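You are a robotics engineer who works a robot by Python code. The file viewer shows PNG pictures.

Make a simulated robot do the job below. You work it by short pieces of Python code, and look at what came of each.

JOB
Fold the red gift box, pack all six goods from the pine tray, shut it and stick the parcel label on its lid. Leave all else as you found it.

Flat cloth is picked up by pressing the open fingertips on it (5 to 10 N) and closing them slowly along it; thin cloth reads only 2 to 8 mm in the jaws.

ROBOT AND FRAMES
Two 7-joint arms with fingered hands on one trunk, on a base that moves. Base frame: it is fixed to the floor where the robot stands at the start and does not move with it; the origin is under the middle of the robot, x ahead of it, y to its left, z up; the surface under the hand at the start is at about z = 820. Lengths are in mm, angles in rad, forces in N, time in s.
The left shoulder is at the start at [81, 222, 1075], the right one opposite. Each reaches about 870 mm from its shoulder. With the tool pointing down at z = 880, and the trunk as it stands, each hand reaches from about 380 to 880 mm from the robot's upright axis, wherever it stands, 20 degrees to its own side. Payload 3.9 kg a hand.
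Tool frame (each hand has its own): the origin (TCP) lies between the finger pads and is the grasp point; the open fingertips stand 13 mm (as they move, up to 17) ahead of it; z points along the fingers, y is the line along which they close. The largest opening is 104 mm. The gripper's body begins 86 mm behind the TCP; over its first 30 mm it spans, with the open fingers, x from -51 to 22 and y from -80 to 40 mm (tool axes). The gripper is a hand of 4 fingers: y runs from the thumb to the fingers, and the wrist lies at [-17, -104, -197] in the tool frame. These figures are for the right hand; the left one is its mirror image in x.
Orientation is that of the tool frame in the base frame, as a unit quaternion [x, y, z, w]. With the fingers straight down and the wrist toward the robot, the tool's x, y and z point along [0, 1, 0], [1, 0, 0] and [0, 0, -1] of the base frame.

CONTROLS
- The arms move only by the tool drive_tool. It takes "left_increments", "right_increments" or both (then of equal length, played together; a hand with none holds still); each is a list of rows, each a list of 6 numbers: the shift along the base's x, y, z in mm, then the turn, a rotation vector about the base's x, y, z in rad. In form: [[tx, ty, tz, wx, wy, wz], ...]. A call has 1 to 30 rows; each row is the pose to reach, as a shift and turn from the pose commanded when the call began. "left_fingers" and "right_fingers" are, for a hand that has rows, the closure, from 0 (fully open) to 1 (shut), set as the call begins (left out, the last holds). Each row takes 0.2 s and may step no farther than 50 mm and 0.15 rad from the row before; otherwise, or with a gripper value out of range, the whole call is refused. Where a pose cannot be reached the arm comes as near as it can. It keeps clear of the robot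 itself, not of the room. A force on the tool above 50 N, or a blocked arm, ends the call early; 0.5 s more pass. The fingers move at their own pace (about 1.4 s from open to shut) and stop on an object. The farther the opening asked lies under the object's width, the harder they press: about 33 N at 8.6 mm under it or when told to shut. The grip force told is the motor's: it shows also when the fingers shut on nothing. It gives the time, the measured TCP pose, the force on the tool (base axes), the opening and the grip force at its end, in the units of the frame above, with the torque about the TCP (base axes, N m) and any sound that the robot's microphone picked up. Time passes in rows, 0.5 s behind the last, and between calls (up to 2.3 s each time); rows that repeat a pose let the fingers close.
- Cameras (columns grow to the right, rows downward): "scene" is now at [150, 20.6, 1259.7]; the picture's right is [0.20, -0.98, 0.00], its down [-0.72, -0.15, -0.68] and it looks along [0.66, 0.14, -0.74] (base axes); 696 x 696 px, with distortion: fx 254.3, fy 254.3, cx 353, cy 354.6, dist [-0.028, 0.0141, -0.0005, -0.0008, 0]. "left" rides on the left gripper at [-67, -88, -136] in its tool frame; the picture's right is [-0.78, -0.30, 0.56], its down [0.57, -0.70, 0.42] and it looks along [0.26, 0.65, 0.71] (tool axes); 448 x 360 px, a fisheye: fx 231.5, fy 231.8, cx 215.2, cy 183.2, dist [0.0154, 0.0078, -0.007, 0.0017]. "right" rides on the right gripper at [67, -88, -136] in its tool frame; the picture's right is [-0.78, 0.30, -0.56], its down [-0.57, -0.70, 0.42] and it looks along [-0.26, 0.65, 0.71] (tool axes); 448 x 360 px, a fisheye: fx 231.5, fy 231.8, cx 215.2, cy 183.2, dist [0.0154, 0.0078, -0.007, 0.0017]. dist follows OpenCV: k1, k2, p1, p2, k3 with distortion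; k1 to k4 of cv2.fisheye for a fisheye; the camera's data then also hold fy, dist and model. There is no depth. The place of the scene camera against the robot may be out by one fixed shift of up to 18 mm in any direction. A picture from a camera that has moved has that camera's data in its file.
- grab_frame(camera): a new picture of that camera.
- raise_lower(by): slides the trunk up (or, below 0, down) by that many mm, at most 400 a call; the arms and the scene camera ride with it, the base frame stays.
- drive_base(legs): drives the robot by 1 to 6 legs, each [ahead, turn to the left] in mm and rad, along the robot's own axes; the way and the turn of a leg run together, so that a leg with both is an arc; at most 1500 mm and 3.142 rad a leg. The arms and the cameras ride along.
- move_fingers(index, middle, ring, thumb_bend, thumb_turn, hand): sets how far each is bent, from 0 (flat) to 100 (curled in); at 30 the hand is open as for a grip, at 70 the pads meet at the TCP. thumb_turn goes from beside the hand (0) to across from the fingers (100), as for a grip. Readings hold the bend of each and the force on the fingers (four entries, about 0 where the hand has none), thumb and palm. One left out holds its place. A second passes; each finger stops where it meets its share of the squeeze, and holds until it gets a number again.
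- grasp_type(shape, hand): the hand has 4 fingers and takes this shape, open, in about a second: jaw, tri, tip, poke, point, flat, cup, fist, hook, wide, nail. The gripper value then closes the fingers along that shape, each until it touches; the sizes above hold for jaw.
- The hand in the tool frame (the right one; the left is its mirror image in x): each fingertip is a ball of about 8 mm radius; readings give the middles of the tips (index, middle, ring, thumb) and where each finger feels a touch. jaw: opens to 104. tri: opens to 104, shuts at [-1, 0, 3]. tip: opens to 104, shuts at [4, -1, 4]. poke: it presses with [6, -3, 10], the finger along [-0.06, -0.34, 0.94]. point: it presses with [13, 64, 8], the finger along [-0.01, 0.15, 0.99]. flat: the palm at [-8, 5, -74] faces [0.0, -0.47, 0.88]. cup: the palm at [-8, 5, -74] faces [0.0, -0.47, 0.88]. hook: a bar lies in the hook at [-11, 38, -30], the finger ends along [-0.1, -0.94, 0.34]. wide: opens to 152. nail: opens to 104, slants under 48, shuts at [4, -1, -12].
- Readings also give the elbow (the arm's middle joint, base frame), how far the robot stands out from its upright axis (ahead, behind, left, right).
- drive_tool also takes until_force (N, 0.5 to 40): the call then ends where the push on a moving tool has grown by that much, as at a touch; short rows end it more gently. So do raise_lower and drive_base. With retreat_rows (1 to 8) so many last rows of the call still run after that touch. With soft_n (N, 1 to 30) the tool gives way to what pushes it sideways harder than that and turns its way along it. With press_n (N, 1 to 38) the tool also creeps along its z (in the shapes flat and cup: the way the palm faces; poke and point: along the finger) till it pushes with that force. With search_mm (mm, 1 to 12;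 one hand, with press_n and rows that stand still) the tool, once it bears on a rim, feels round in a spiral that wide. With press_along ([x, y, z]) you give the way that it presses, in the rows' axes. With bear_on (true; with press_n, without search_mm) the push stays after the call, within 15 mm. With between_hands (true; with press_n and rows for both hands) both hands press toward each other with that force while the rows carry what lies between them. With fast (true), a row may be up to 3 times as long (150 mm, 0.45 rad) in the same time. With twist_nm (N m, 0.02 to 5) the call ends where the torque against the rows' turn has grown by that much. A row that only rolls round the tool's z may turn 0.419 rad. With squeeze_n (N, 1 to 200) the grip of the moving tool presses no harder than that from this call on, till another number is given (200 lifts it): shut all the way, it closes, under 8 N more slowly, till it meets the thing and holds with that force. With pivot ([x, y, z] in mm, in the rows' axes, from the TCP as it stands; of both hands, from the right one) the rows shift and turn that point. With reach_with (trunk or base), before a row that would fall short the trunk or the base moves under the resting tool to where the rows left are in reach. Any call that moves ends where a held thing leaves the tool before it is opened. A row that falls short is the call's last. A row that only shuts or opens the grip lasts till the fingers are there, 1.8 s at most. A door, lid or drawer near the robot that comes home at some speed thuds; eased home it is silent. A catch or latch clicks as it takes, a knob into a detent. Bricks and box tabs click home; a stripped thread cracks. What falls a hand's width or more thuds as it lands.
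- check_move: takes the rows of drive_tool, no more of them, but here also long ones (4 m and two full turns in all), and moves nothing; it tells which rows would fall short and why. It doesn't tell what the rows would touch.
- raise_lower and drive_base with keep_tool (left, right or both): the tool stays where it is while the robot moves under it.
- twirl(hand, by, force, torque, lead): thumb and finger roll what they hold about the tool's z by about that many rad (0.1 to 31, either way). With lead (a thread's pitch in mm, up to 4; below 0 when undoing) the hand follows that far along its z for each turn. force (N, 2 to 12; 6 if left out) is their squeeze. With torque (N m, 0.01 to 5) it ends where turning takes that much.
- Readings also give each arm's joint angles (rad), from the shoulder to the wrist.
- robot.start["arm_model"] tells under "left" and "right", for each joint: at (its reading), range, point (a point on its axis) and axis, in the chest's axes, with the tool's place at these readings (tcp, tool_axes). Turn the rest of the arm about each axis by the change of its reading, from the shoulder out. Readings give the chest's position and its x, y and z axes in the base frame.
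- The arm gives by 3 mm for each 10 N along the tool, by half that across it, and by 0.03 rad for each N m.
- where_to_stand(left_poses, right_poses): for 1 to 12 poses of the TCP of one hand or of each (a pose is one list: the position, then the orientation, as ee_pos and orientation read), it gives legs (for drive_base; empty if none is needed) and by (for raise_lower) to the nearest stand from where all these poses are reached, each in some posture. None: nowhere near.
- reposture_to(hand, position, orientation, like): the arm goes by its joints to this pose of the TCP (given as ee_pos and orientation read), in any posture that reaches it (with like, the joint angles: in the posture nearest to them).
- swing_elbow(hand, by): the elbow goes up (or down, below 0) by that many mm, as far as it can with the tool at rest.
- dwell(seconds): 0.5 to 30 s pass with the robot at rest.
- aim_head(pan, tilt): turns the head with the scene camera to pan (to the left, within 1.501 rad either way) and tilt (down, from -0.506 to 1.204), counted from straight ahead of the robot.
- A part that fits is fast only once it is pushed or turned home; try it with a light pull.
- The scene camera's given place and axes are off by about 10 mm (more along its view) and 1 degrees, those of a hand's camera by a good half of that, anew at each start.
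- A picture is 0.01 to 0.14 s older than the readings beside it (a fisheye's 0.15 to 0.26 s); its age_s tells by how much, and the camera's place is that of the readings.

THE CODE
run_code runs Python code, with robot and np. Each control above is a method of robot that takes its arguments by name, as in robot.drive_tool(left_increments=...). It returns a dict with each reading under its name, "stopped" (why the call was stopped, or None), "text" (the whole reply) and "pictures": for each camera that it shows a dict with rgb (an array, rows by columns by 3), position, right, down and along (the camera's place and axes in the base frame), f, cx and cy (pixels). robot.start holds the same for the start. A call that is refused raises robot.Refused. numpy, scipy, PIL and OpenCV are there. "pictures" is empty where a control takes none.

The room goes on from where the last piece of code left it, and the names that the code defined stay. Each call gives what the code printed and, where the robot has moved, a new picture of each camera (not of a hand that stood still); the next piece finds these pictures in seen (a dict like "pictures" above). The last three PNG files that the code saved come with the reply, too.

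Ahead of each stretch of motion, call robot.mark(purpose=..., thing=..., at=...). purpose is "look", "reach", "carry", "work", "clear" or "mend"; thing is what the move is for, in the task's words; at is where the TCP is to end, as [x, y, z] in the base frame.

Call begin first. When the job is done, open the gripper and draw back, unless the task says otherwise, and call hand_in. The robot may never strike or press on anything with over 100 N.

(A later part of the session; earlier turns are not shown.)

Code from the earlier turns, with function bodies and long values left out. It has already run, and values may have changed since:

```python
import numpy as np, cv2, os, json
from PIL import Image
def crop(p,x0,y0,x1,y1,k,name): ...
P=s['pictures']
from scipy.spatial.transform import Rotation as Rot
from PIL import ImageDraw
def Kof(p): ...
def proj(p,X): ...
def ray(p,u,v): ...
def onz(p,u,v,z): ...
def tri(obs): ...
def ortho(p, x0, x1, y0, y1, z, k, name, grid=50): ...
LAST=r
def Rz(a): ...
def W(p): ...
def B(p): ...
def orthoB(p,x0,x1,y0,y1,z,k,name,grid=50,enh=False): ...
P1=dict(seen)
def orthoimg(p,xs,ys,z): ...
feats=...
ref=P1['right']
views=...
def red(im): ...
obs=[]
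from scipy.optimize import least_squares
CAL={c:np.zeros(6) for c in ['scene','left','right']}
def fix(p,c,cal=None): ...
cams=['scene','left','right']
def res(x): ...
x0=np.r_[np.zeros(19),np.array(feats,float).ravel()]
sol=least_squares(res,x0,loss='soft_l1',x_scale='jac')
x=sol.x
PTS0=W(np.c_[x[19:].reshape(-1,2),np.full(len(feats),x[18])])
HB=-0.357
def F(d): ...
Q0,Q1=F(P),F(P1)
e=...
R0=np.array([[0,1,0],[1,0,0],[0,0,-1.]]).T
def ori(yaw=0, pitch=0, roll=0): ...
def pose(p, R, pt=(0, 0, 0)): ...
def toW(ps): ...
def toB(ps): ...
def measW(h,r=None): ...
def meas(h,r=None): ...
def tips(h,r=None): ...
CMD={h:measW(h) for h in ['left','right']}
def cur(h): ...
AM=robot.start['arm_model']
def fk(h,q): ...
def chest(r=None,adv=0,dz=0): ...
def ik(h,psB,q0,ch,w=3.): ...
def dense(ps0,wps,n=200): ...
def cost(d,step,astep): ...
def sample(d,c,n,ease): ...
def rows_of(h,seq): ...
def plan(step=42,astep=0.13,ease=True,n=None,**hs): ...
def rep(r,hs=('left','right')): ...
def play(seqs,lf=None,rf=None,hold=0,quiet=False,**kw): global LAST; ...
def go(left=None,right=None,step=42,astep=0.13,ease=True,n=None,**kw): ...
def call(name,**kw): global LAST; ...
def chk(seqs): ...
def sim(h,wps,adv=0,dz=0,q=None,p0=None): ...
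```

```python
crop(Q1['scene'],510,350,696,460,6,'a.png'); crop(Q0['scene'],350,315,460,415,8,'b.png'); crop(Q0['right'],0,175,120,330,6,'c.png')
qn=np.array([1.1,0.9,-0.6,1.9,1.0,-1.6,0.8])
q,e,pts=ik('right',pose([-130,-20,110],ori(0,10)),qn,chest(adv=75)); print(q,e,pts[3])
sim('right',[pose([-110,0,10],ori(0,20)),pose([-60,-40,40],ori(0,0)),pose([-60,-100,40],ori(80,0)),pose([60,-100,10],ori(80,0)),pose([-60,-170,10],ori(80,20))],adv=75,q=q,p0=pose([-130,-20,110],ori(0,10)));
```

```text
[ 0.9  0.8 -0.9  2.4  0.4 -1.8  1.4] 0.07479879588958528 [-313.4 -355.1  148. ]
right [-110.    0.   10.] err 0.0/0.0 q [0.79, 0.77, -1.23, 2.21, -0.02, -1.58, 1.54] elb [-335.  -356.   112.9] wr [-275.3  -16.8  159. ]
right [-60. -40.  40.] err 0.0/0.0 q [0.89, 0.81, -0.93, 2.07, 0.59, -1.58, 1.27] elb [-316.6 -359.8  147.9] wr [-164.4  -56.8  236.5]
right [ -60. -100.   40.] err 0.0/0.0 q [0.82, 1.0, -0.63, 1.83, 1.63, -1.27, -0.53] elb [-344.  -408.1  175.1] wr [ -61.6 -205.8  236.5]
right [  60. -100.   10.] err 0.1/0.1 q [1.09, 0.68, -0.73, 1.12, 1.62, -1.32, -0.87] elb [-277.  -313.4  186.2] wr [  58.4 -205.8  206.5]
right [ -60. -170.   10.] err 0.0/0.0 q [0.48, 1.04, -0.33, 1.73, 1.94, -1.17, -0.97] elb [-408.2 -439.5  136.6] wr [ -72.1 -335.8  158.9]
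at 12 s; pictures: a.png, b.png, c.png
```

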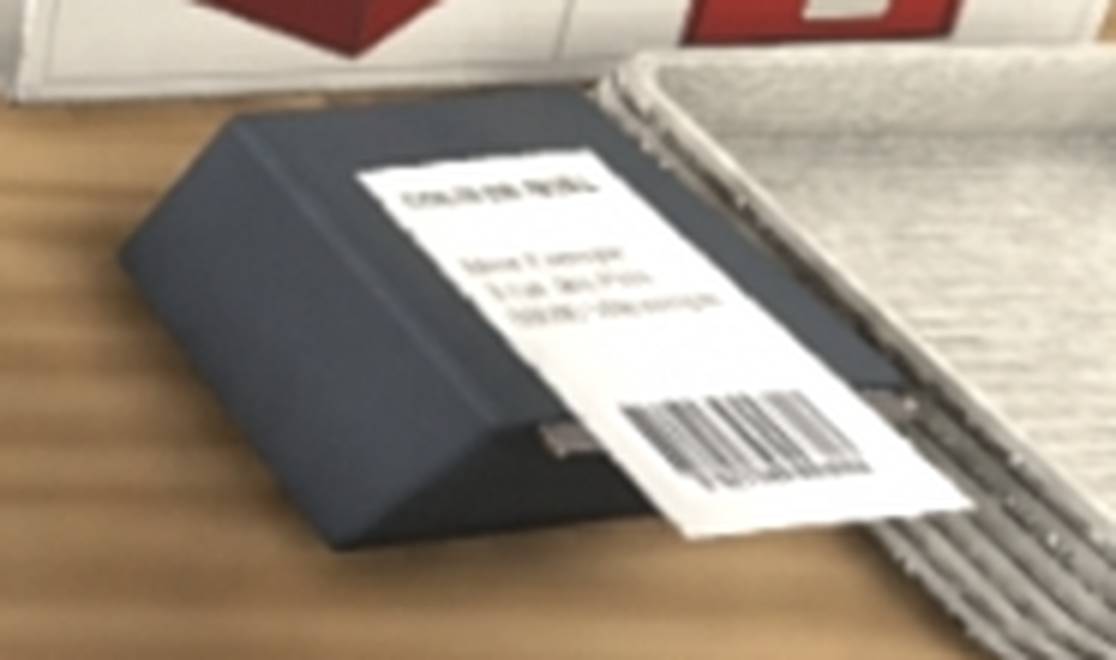

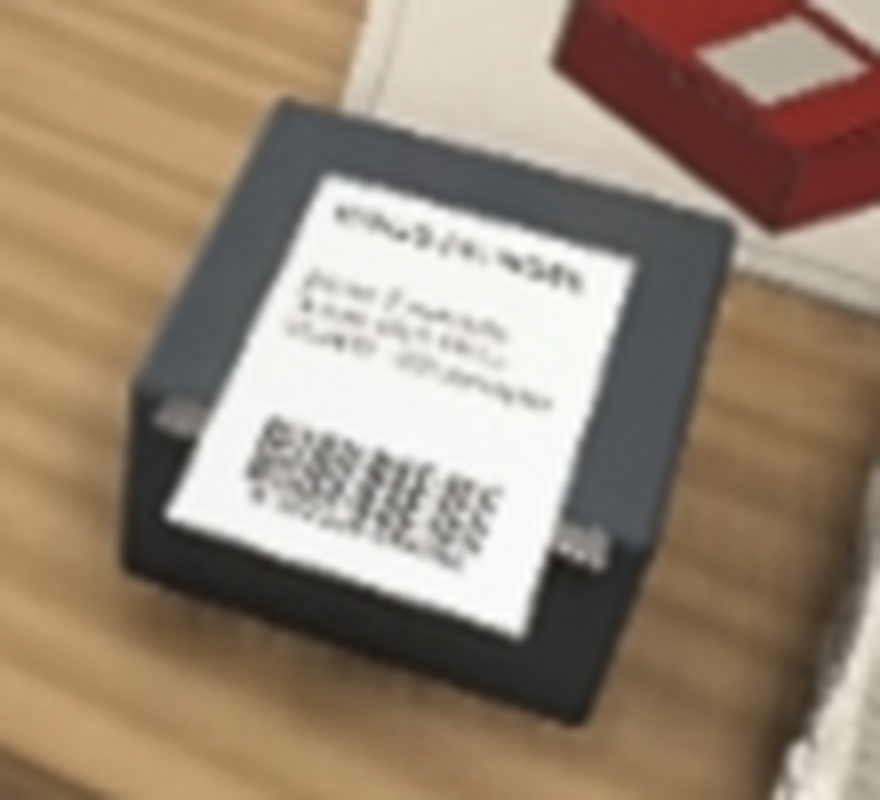

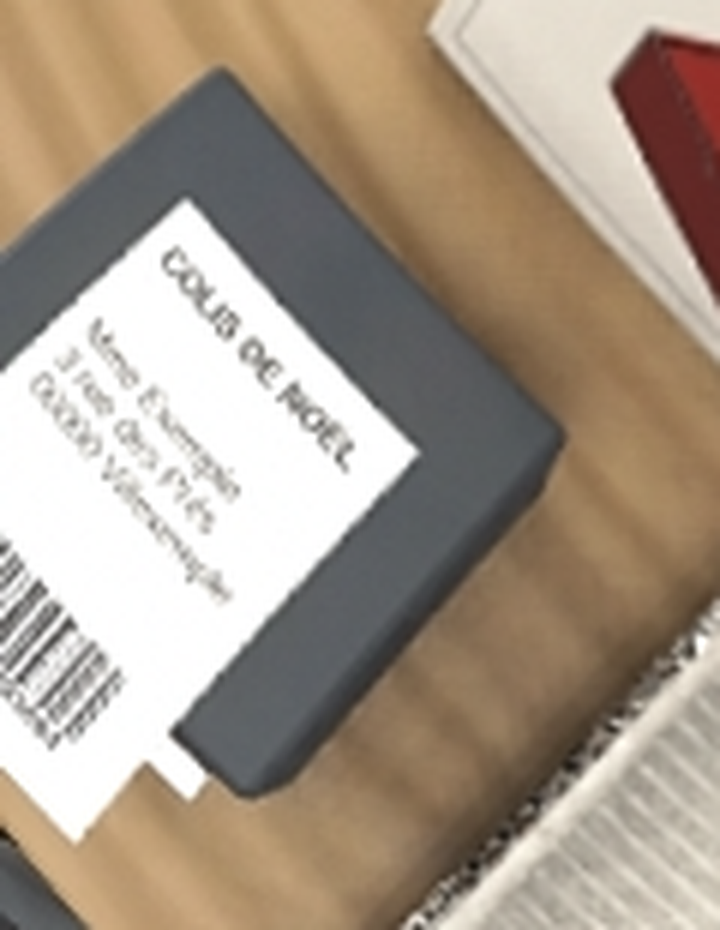

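```python
def c1(u,v): return (Q1['scene'],510+u/6-.5,350+v/6-.5)
def c0(u,v): return (Q0['scene'],350+u/8-.5,315+v/8-.5)
def cr(u,v): return (Q0['right'],u/6-.5,175+v/6-.5)
LAB={}
for nm,ob in dict(BL=[c1(356,174),c0(324,174),cr(188,198)],BR=[c1(590,150),c0(638,260),cr(422,453)],FL=[c1(686,540),c0(165,517)],FR=[c1(977,506),c0(526,640),cr(78,845)],pBL=[c1(232,115),c0(280,97),cr(222,66)],pFL=[c1(497,425),c0(133,385)],pFR=[c1(905,382),c0(655,545),cr(245,797)]).items():
    X,e=tri(ob); LAB[nm]=X; print(nm,B(X),e)
print(np.linalg.norm(LAB['BL']-LAB['BR']),np.linalg.norm(LAB['BL']-LAB['FL']))
```

```text
BL [-251.9 -370.2   78. ] [array([-0.3, -0.3]), array([1.1, 0.9]), array([-1.2, -1.4])]
BR [-239.1 -446.6   78.7] [array([-0. , -0.4]), array([0.9, 0.9]), array([-1.1, -1.3])]
FL [-366.  -387.2   79. ] [array([-0. , -0.4]), array([-0.1,  0.3])]
FR [-352.1 -465.7   77.3] [array([-0.1, -0.1]), array([1. , 0.6]), array([-0.9, -1.1])]
pBL [-228.9 -346.2   75.7] [array([-0.1,  0.1]), array([1. , 0.6]), array([-0.9, -1.4])]
pFL [-335.7 -362.1   77.3] [array([-0., -0.]), array([0., 0.])]
pFR [-315.6 -479.1   76.6] [array([ 0.2, -0.4]), array([0.6, 0.9]), array([-0.8, -1.2])]
77.424612444629 115.27020222521453
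at 12 s; pictures: none, as the robot has not moved
```

```python
tp=pose([-125,-20,140],ori(0,10))
q,e,pts=ik('right',tp,np.array([1.1,1.0,-0.7,2.1,0.7,-1.6,1.1]),chest(adv=75,dz=90)); print(np.round(q,2).tolist(),e,pts[3])
robot.mark(purpose="reach",thing="red gift box",at=W(tp[0]).tolist())
r=call('raise_lower',by=90); rep(r)
r=call('drive_base',legs=[[75,0]]); rep(r); print(r['robot x, y, heading'],B(r['chest position']))
pw=toW(tp)
r=call('reposture_to',hand='right',position=pw[0].tolist(),orientation=Rot.from_matrix(pw[1]).as_quat().tolist(),like=[float(v) for v in q]); rep(r); print(r['right_joint angles'])
```

```text
[0.84, 0.83, -1.06, 2.33, 0.33, -1.69, 1.46] 0.054400782655341574 [-327.8 -368.6  228.5]
t=14.1 left: tcp [-219.1  372.7  361.3] dev [0. 0. 0.] F [0.2 0.3 0.5] w 103.9 ff [0.1, 0.1, 0.1, 0.0, 0.0, 0.0] elb [-539.7  498.2  303.4]
t=14.1 right: tcp [-144.8 -134.   348.3] dev [0. 0. 0.] F [0.5 0.2 0.3] w 103.8 ff [0.0, 0.0, 0.0, 0.0, 0.1, 0.0] elb [-408.9 -418.8  389.4]
t=15.7 left: tcp [-143.9  376.2  362.3] dev [0. 0. 0.] F [-0.4 -0.3  0.8] w 103.9 ff [0.0, 0.1, 0.0, 0.0, 0.0, 0.1] elb [-462.   501.9  303.7]
t=15.7 right: tcp [ -69.6 -131.3  348.7] dev [0. 0. 0.] F [-0.2 -0.3 -0.1] w 103.8 ff [0.0, 0.0, 0.0, 0.1, 0.0, 0.0] elb [-332.5 -411.1  388.6]
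[303.6, 500.1, -0.314] [-635.     7.4  344.7]
t=20.2 left: tcp [-143.1  378.   360.4] dev [0. 0. 0.] F [-0.3  0.8 -0.6] w 103.9 ff [0.0, 0.1, 0.0, 0.0, 0.1, 0.0] elb [-465.9  502.9  303.2]
t=20.2 right: tcp [-125.4  -18.9  138.7] dev [0. 0. 0.] F [-0.7  0.6  0.1] w 103.9 ff [0.1, 0.1, 0.0, 0.0, 0.1, 0.0] elb [-332.  -367.2  218.4]
[0.803, 0.812, -1.037, 2.33, 0.297, -1.7, 1.435]
at 20 s; pictures: scene, right, left
```

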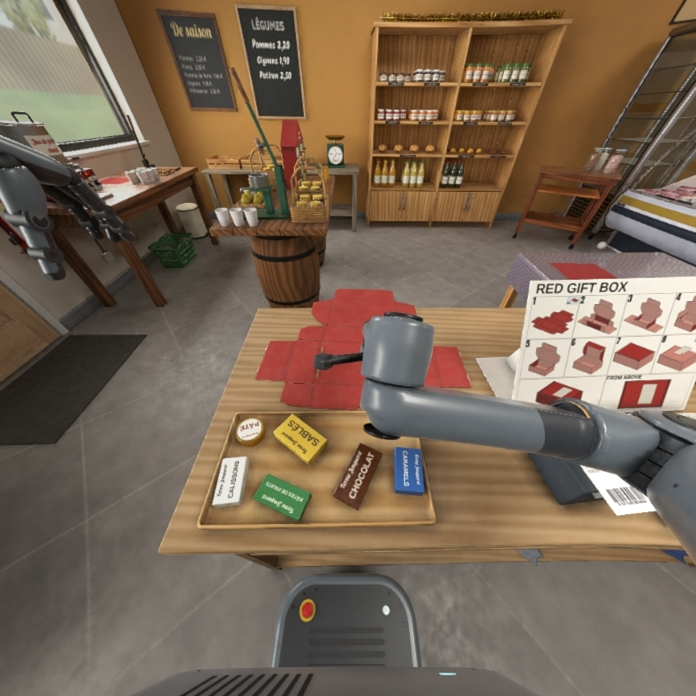

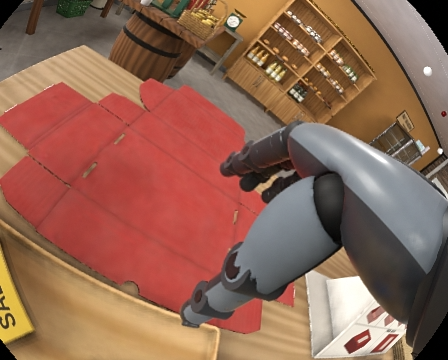

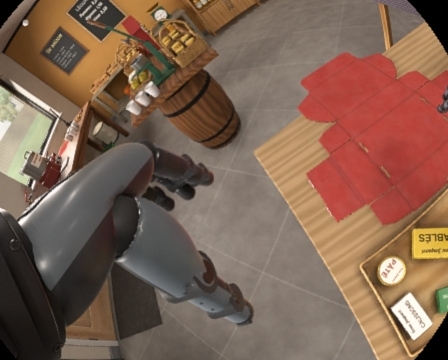

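```python
P2=dict(seen)
robot.mark(purpose="reach",thing="red gift box",at=W([-13,55,14]).tolist())
r=call('grasp_type',shape='nail',hand='right'); print(r['right_fingertips'],r['right_bend'])
sq=plan(left=[pose([-40,160,170],ori(-70)),pose([-13,55,70],ori(-85)),pose([-13,55,32],ori(-85))],right=[pose([-130,-50,85],ori(0,10))])
chk(sq)
r=play(sq,lf=0.3,rf=0.62)
print(r['right_fingertips'],r['right_bend'],r['left_fingertips'])
```

```text
[[11.7, 57.9, 2.2], [-11.2, -3.5, -45.3], [-30.7, -6.8, -52.3], [0.1, -60.4, 1.1]] [32.0, 92.0, 94.0, 30.0, 98.0]
every row is in reach
left fingertips at the last pose, as now bent (base frame): [[875.0, 273.0, 851.0], [897.0, 266.0, 850.0], [920.0, 259.0, 854.0], [918.0, 384.0, 853.0]]
right fingertips at the last pose, as now bent (base frame): [[815.0, 260.0, 913.0], [743.0, 262.0, 950.0], [731.0, 246.0, 956.0], [701.0, 289.0, 895.0]]
   left joints allow a turn about the tool's z of [0.698, -1.745]
   right joints allow a turn about the tool's z of [0.524, -4.538]
t=24.8 left: tcp [-13.5  53.8  33.6] dev [-0.5 -1.2  1.6] F [-0.  -0.4  0.2] w 70.9 ff [0.0, 0.1, 0.1, 0.0, 0.1, 0.0] elb [-324.2  314.3  205.6]
t=24.8 right: tcp [-130.4  -51.1   85.5] dev [-0.4 -1.1  0.5] F [-0.  -0.9 -0.2] w 39.7 ff [0.0, 0.0, 0.0, 0.0, 0.0, 0.1] elb [-367.8 -397.9  209.7]
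[[9.9, 26.9, -12.1], [-11.0, -4.5, -45.7], [-29.8, -7.7, -53.9], [1.1, -29.0, -12.7]] [66.0, 93.0, 95.0, 43.0, 100.0] [[-11.2, 44.0, 4.3], [11.5, 44.4, 3.2], [33.6, 43.9, -0.7], [-0.5, -45.2, 3.1]]
at 25 s; pictures: scene, right, left
```

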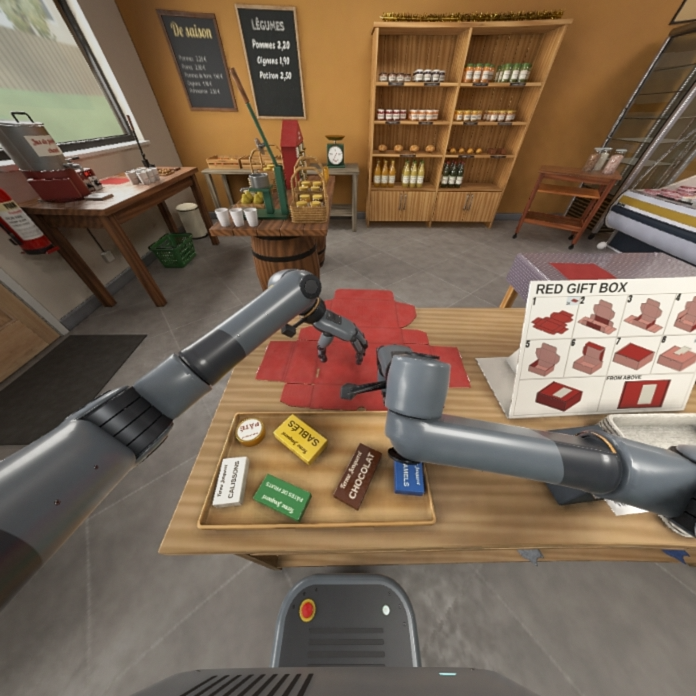

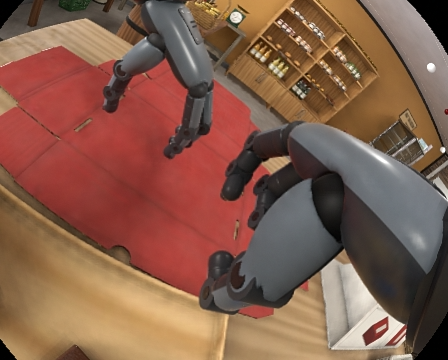

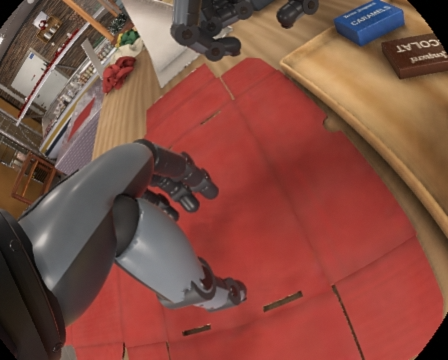

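```python
P3=dict(seen)
crop(P3['right'],185,120,305,320,6,'a.png'); crop(P3['left'],160,0,360,140,6,'b.png'); crop(P3['left'],130,130,270,320,6,'c.png')
```

```text
at 25 s; pictures: a.png, b.png, c.png
```

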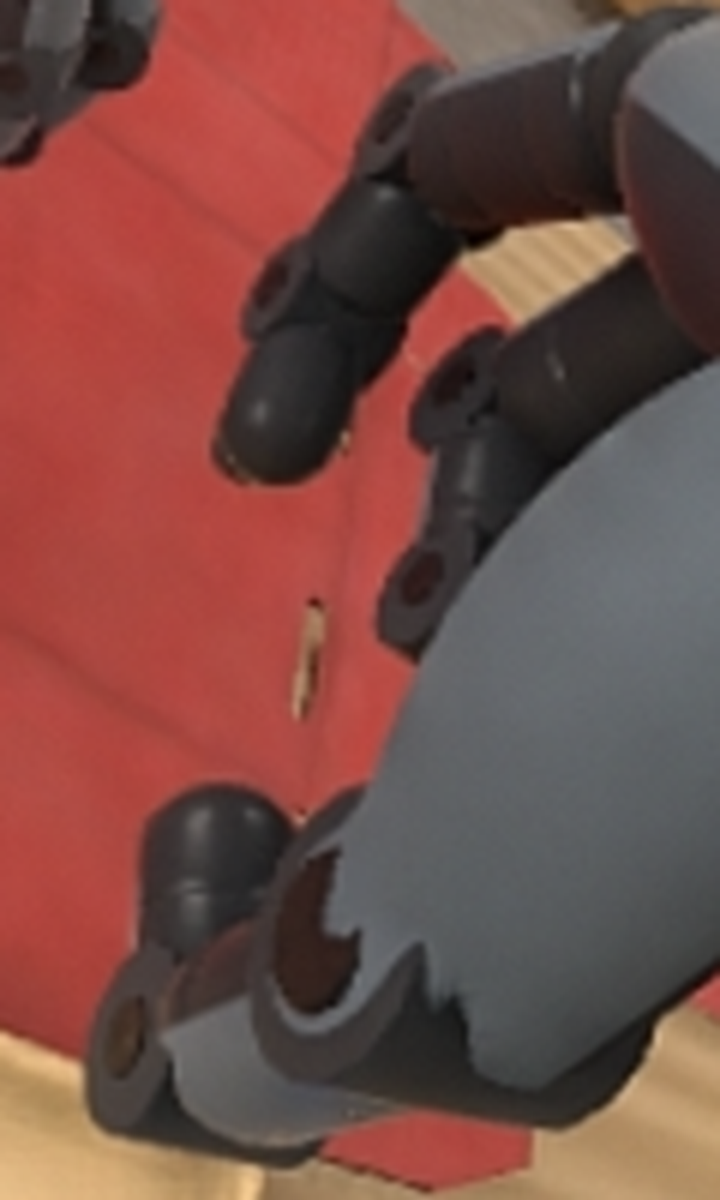

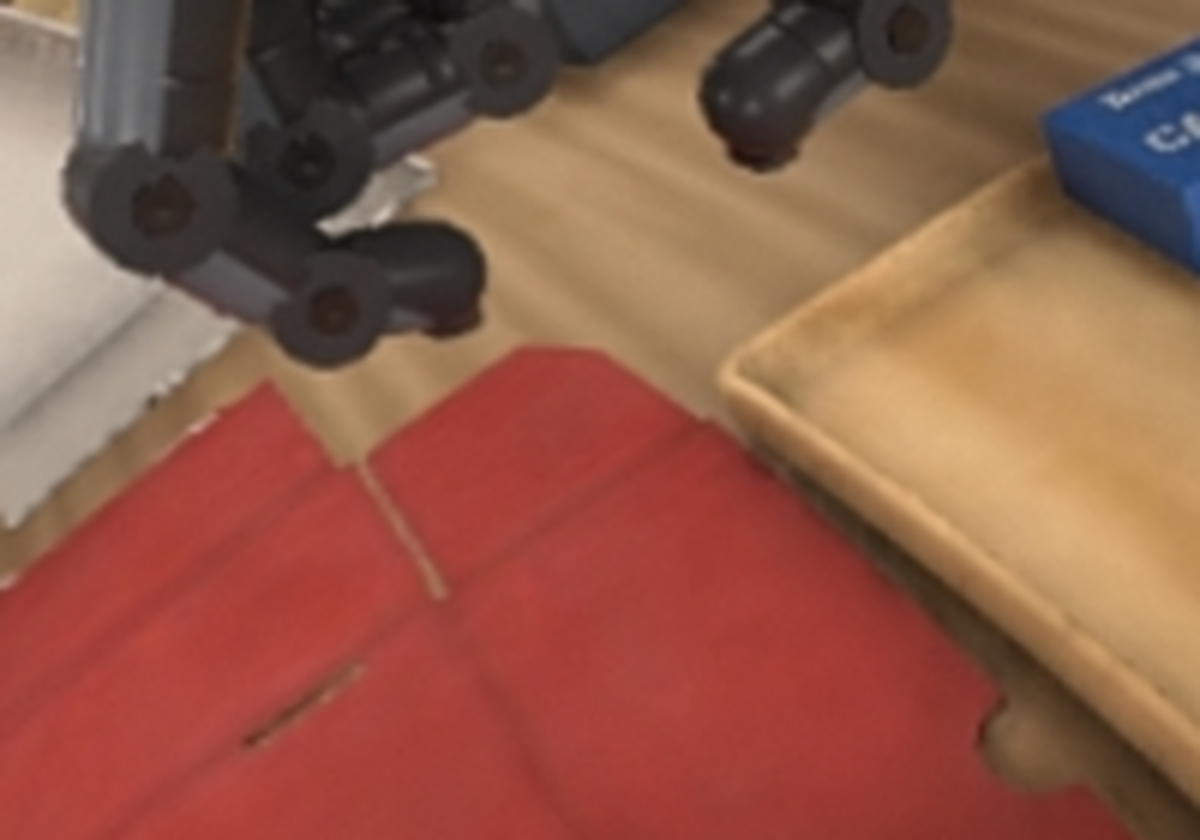

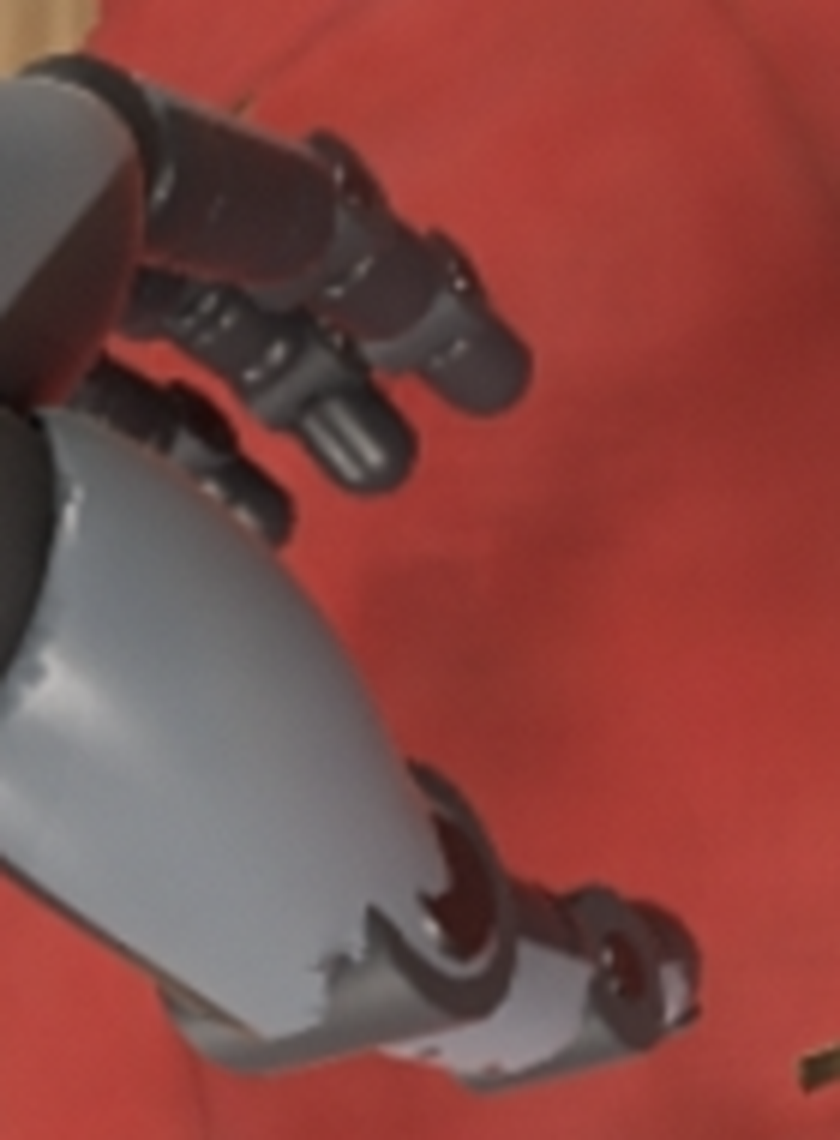

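```python
Q3=F(P3); R3=LAST
def sideview(p,h,r,x,name,k=9,yr=(-75,75),zr=(-70,20)):
    pos,R=measW(h,r)
    ys=np.arange(yr[0],yr[1],1/k); zs=np.arange(zr[0],zr[1],1/k); Y,Z=np.meshgrid(ys,zs)
    uv=proj(p,np.stack([np.full_like(Y,x),Y,Z],-1)@R.T+pos).astype(np.float32)
    im=cv2.remap(p['rgb'],uv[...,0],uv[...,1],cv2.INTER_CUBIC)
    im=(255*(im/255.)**0.55).astype(np.uint8)
    I=Image.fromarray(im);D=ImageDraw.Draw(I)
    for y in range(-70,80,10):
        D.text(((y-yr[0])*k,2),str(y),fill=(0,255,255))
        for z in range(zr[0],zr[1],10):
            u,v=(y-yr[0])*k,(z-zr[0])*k; D.ellipse([u-1,v-1,u+1,v+1],fill=(0,255,255)); D.text((2,v),str(z),fill=(0,255,255))
    for t in r[h+'_fingertips']:
        u,v=(t[1]-yr[0])*k,(t[2]-zr[0])*k; D.ellipse([u-8*k,v-8*k,u+8*k,v+8*k],outline=(255,255,0))
    I.save(name)
sideview(Q3['left'],'right',R3,1,'a.png'); sideview(Q3['left'],'right',R3,10,'b.png')
for c in ['left','right']:
    for h in ['left','right']:
        print(c,h,proj(Q3[c],W(tips(h,R3)))[[0,3]].ravel())
```

```text
left left [215.2 184.2 240.7 280.7]
left right [235.3  43.6 289.3  15.7]
right left [170.6 149.5 112.4 104.7]
right right [232.2 185.6 221.6 257.1]
at 25 s; pictures: a.png, b.png
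```

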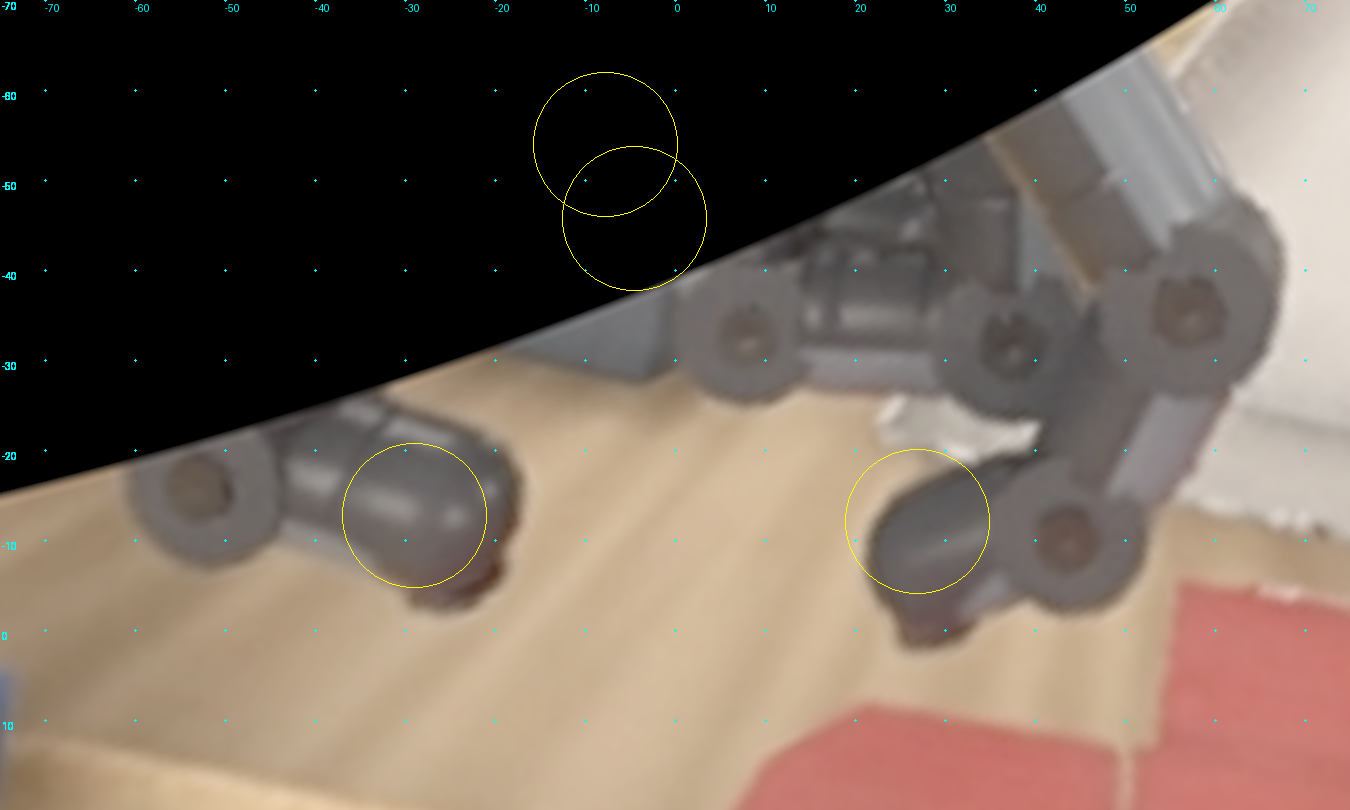

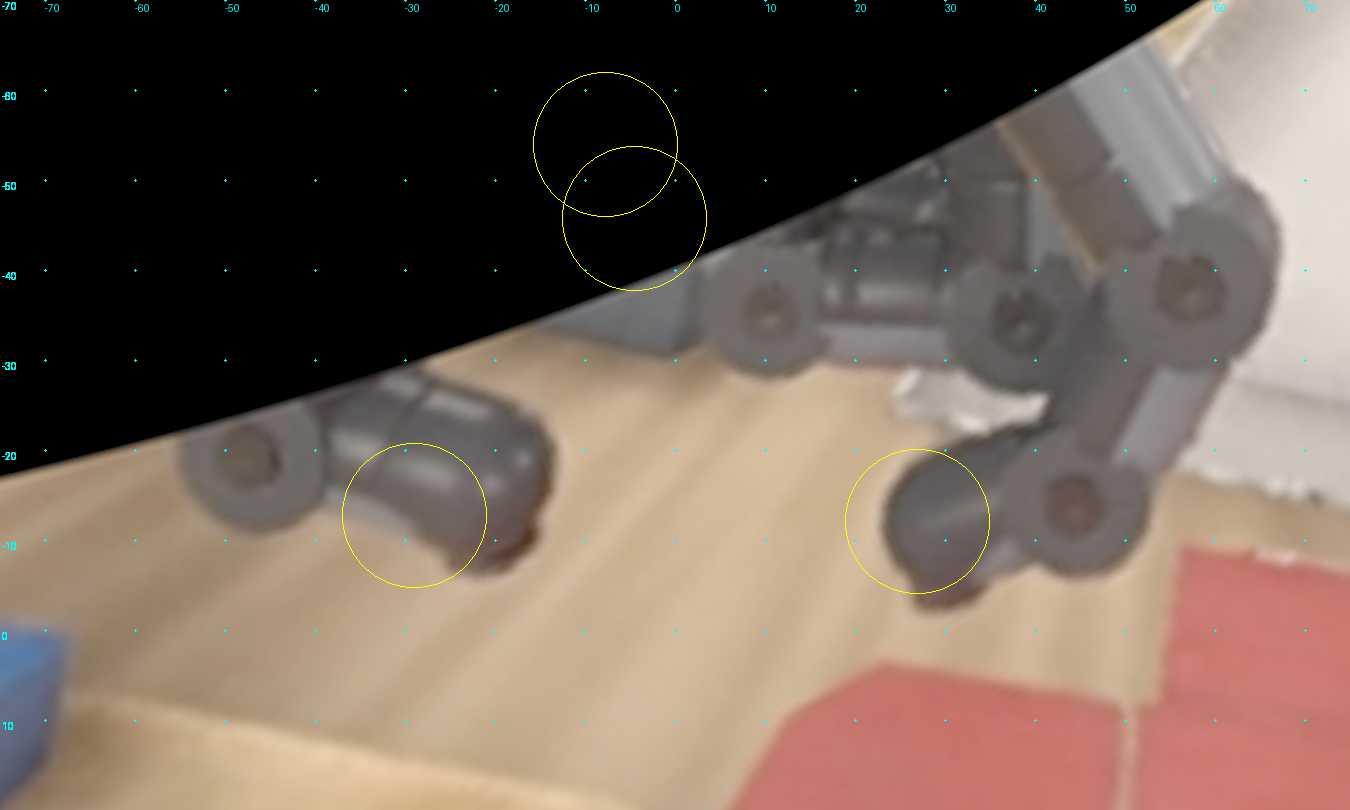

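```python
robot.mark(purpose="work",thing="red gift box",at=W([-13,55,12]).tolist())
s=[pose([-13,55,z],ori(-85)) for z in (25,21,20,20,20,20,20)]
r=play({'left':s},press_n=8); print(tips('left')); print(r['text'])
```

```text
left_mean force [-0.51, -0.13, 8.34]
   left_touch [None, [8.8, 43.1, 12.6], None, [-4.3, -51.6, 12.4]]
   right_mean force [-0.21, 0.0, 0.11]
   left joints allow a turn about the tool's z of [0.698, -1.745]
t=26.7 left: tcp [-13.7  51.8  15.7] dev [0. 0. 0.] F [-0.1 -0.   8.2] w 75.9 ff [0.0, 4.4, 0.1, 0.0, 4.0, 0.0] elb [-323.5  311.6  202.7]
[[-21.    7.4  11.6]
 [  0.6  10.2  11.9]
 [ 23.6  11.   16.8]
 [-17.8  97.2  10.8]]
t: 26.7
left_ee_pos: [901.2, 324.9, 835.7]
left_orientation: [0.991, -0.135, 0.003, 0.002]
left_ft_force: [-0.1, 0.0, 8.2]
left_mean force: [-0.51, -0.13, 8.34]
left_torque: [0.0, -0.02, -0.01]
left_gripper_width: 75.9
left_gripper_force: 12.0
left_shape: jaw
left_bend: [42.0, 43.0, 42.0, 39.0, 99.0]
left_finger forces: [0.0, 4.4, 0.1, 0.0, 4.0, 0.0]
left_fingertips: [[-11.2, 43.6, 4.2], [10.6, 42.7, 4.0], [33.6, 43.9, -0.7], [-0.3, -45.6, 4.8]]
left_touch: [-, [8.8, 43.1, 12.6], -, [-4.3, -51.6, 12.4]]
left_joint angles: [0.883, 0.436, -0.686, 1.299, 1.353, -1.29, -0.845]
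left_elbow: [701.7, 676.6, 1022.7]
right_ee_pos: [755.9, 268.9, 906.9]
right_orientation: [0.817, 0.57, 0.049, 0.07]
right_ft_force: [-0.2, 0.2, -0.9]
right_mean force: [-0.21, 0.0, 0.11]
right_torque: [-0.02, 0.03, -0.02]
right_gripper_width: 39.7
right_gripper_force: 0.1
right_shape: nail
right_bend: [66.0, 93.0, 95.0, 43.0, 100.0]
right_finger forces: [0.1, 0.1, 0.0, 0.1, 0.1, 0.0]
right_fingertips: [[9.9, 26.9, -12.1], [-11.0, -4.5, -45.7], [-29.8, -7.7, -53.9], [1.1, -29.0, -12.7]]
right_joint angles: [0.658, 0.913, -1.086, 2.332, 0.175, -1.543, 1.443]
right_elbow: [412.2, 27.3, 1029.7]
left joints allow a turn about the tool's z of: [0.698, -1.745]
trunk travel left (down, up): [-616.0, 324.0]
robot x, y, heading: [303.4, 500.2, -0.314]
stands out: [683.0, 244.0, 370.0, 485.0]
chest position: [303.3, 500.1, 1164.2]
chest axes: [[0.952, -0.3061, 0.001], [0.3061, 0.952, -0.0001], [-0.001, 0.0004, 1.0]]
head pan, tilt: [-0.002, 0.801]
at 27 s; pictures: scene, left
```

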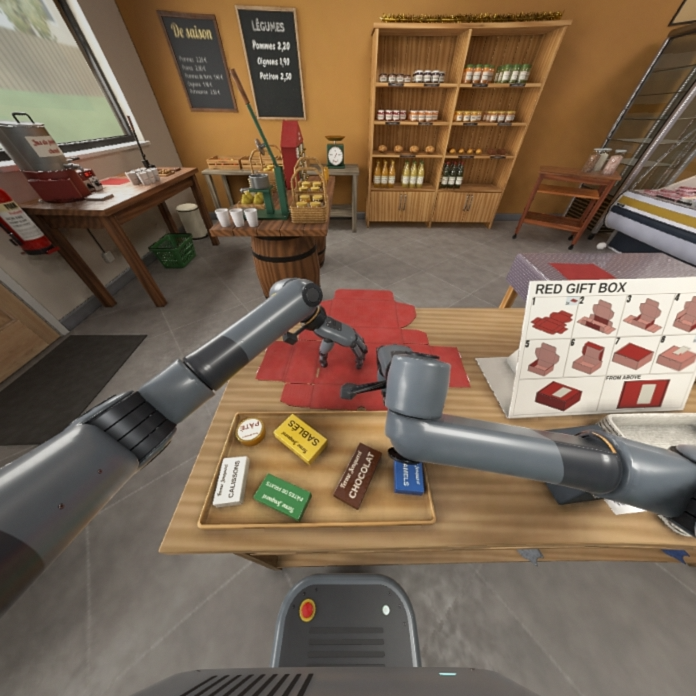

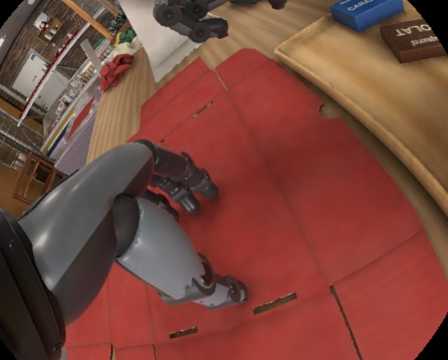

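```python
p,R=cur('left')
robot.mark(purpose="work",thing="red gift box",at=W(p+[25,110,0]).tolist())
r=go(left=[(p+[25,110,0],R)],step=13,hold=1,press_n=8,bear_on=True)
Q=F(seen)
orthoB(Q['scene'],-300,420,-340,480,3,1.5,'a.png'); orthoB(Q['left'],-200,200,-200,420,3,2,'b.png')
```

```text
left_still pressing with 8
   left_touch [None, [9.1, 45.8, 11.7], None, [-3.6, -46.4, 11.8]]
   left joints allow a turn about the tool's z of [0.524, -3.491]
t=29.1 left: tcp [ 10.4 160.2  15. ] dev [0. 0. 0.] F [-0.8 -3.1  8.5] w 69.7 ff [0.2, 3.4, 0.0, 0.1, 4.7, 0.0] elb [-324.8  339.8  215.2]
at 29 s; pictures: scene, left, a.png, b.png
```

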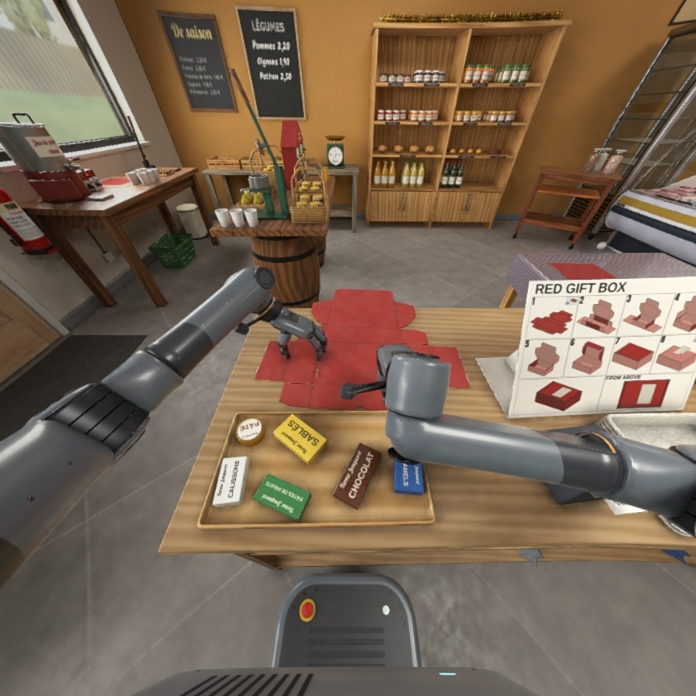

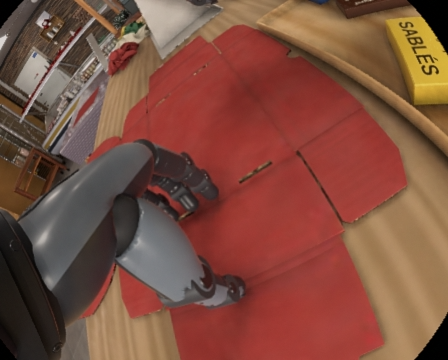

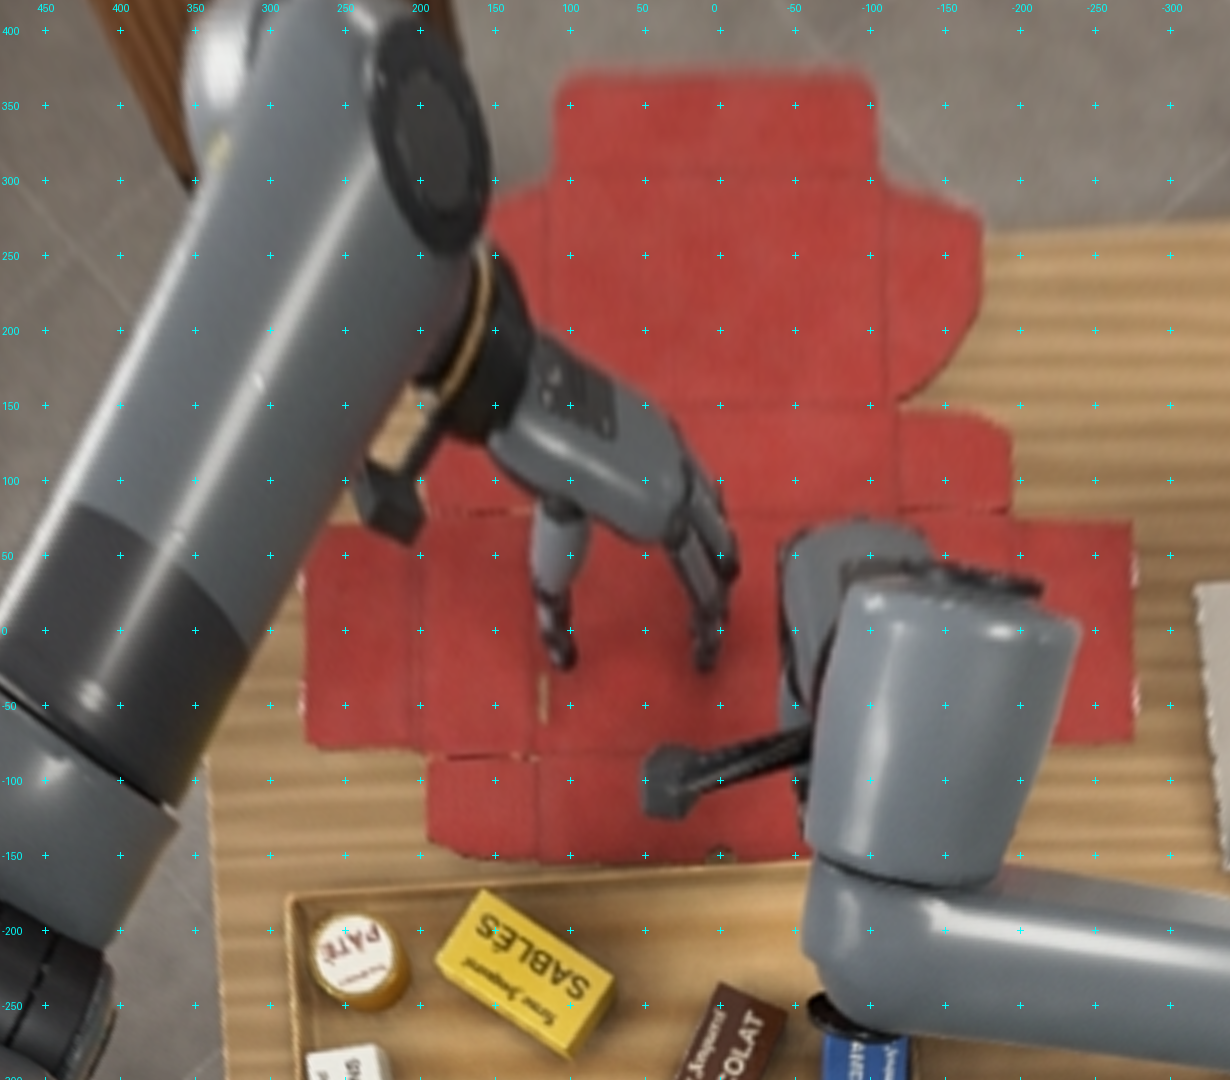

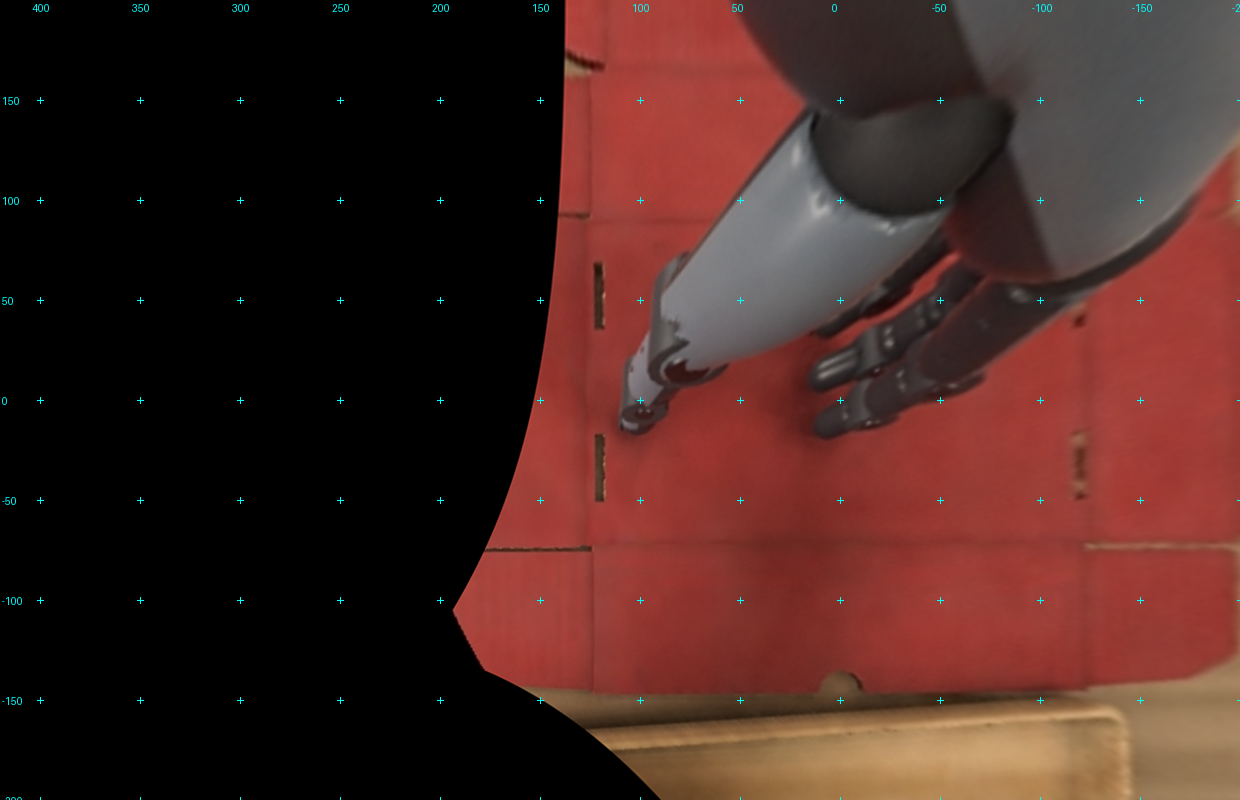

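```python
P4=dict(seen); R4=LAST
refq=fix(P1['right'],'right')
PB=B(PTS0)[:,:2].copy()
extra=[(0,123),(80,123),(-80,123),(80,-123),(-80,-123),(-152,120),(-152,-120),(58,118),(26,118),(-26,118),(-58,118),(58,-118),(-58,-118)][1:]
PB=np.r_[PB,np.array(extra,float)]
V=[(c,p) for D in (P,P1,P2,P3) for c,p in D.items()]
def match(V,PB,sr=16):
    ob=[]
    for vi,(c,p) in enumerate(V):
        q=fix(p,c)
        for fi,(fx,fy) in enumerate(PB):
            t=red(orthoimg(refq,fx+np.arange(-16,17.),fy+np.arange(-16,17.),2))
            im=orthoimg(q,fx+np.arange(-16-sr,17.+sr),fy+np.arange(-16-sr,17.+sr),2)
            s=red(im)
            m=cv2.matchTemplate(cv2.GaussianBlur(s,(0,0),1.5),cv2.GaussianBlur(t,(0,0),1.5),cv2.TM_CCOEFF_NORMED)
            i,j=np.unravel_index(np.nanargmax(m),m.shape)
            if m[i,j]>0.85 and 0<i<m.shape[0]-1 and 0<j<m.shape[1]-1 and im[i:i+33,j:j+33,0].min()>70:
                di=0.5*(m[i-1,j]-m[i+1,j])/(m[i-1,j]-2*m[i,j]+m[i+1,j]); dj=0.5*(m[i,j-1]-m[i,j+1])/(m[i,j-1]-2*m[i,j]+m[i,j+1])
                ob.append((vi,fi,proj(q,W((fx+i+di-sr,fy+j+dj-sr,2)))))
    return ob
OB=match(V,PB); print(np.bincount([o[0] for o in OB]))
TR=W(tips('right',R3)); TL=W(tips('left',R3))
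KN=[('right',P3['right'],TR[0],(231.2,189.5)),('right',P3['right'],TR[3],(220.3,261.2)),('left',P3['left'],TR[3],(285.7,16.2)),('left',P3['left'],TR[0],(233.2,43.7)),('left',P3['left'],TL[0],(210.3,190.8)),('left',P3['left'],TL[1],(130+368/6-.5,130+448/6-.5))]
ov=np.array([o[0] for o in OB]); of=np.array([o[1] for o in OB]); ouv=np.array([o[2] for o in OB])
def res2(x):
    cal=dict(zip(cams,x[:18].reshape(3,6))); z=x[18]; pts=x[19:].reshape(-1,2); X=W(np.c_[pts,np.full(len(pts),z)])
    e=[((proj(fix(p,c,cal[c]),X[of[ov==vi]])-ouv[ov==vi])/0.5).ravel() for vi,(c,p) in enumerate(V) if (ov==vi).any()]
    k=[(proj(fix(p,c,cal[c]),Xk)-uv)/0.8 for c,p,Xk,uv in KN]
    pr=[cal['scene']/([10]*3+[0.012]*3),cal['left']/([4]*3+[0.007]*3),cal['right']/([4]*3+[0.007]*3),[(z-3.2)/0.5],(pts-PB).ravel()/30]
    return np.concatenate(k+e+pr)
sol=least_squares(res2,np.r_[np.concatenate([CAL[c] for c in cams]),3,PB.ravel()],loss='soft_l1',x_scale='jac'); x=sol.x
e=res2(x); print('tips',e[:12]*.8,'med',np.median(abs(e[12:12+2*len(OB)]))*.5,'z',x[18])
for i,c in enumerate(cams): CAL[c]=x[6*i:6*i+6].copy(); print(c,CAL[c][:3],np.degrees(CAL[c][3:]))
print(x[19:].reshape(-1,2)[:4])
Q=F(P4); orthoB(Q['left'],-200,200,-300,320,3,2,'a.png'); orthoB(fix(P3['right'],'right'),-200,200,-300,320,3,2,'b.png');orthoB(Q['scene'],-200,200,-300,320,3,2,'c.png')
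```

```text
[21 21 29 31 31 30 18 21 26 20 11  9]
tips [-0.2  0.1 -0.4  2.7  1.5 -0.6 -2.3  1.2  0.3 -0.6 -0.2 -0.8] med 0.1762180590260769 z 2.014761140160562
scene [ 7.2  7.3 24.7] [ 0.3  0.5 -0.4]
left [-1.3 -8.8 -2.8] [-0.3  0.5  0.1]
right [-2.2 -2.3  7.9] [-0.3 -0.2  0.8]
[[  46.8  115.4]
 [ -36.7  114.5]
 [  45.4 -118.7]
 [ -37.7 -119.5]]
at 29 s; pictures: a.png, b.png, c.png
```

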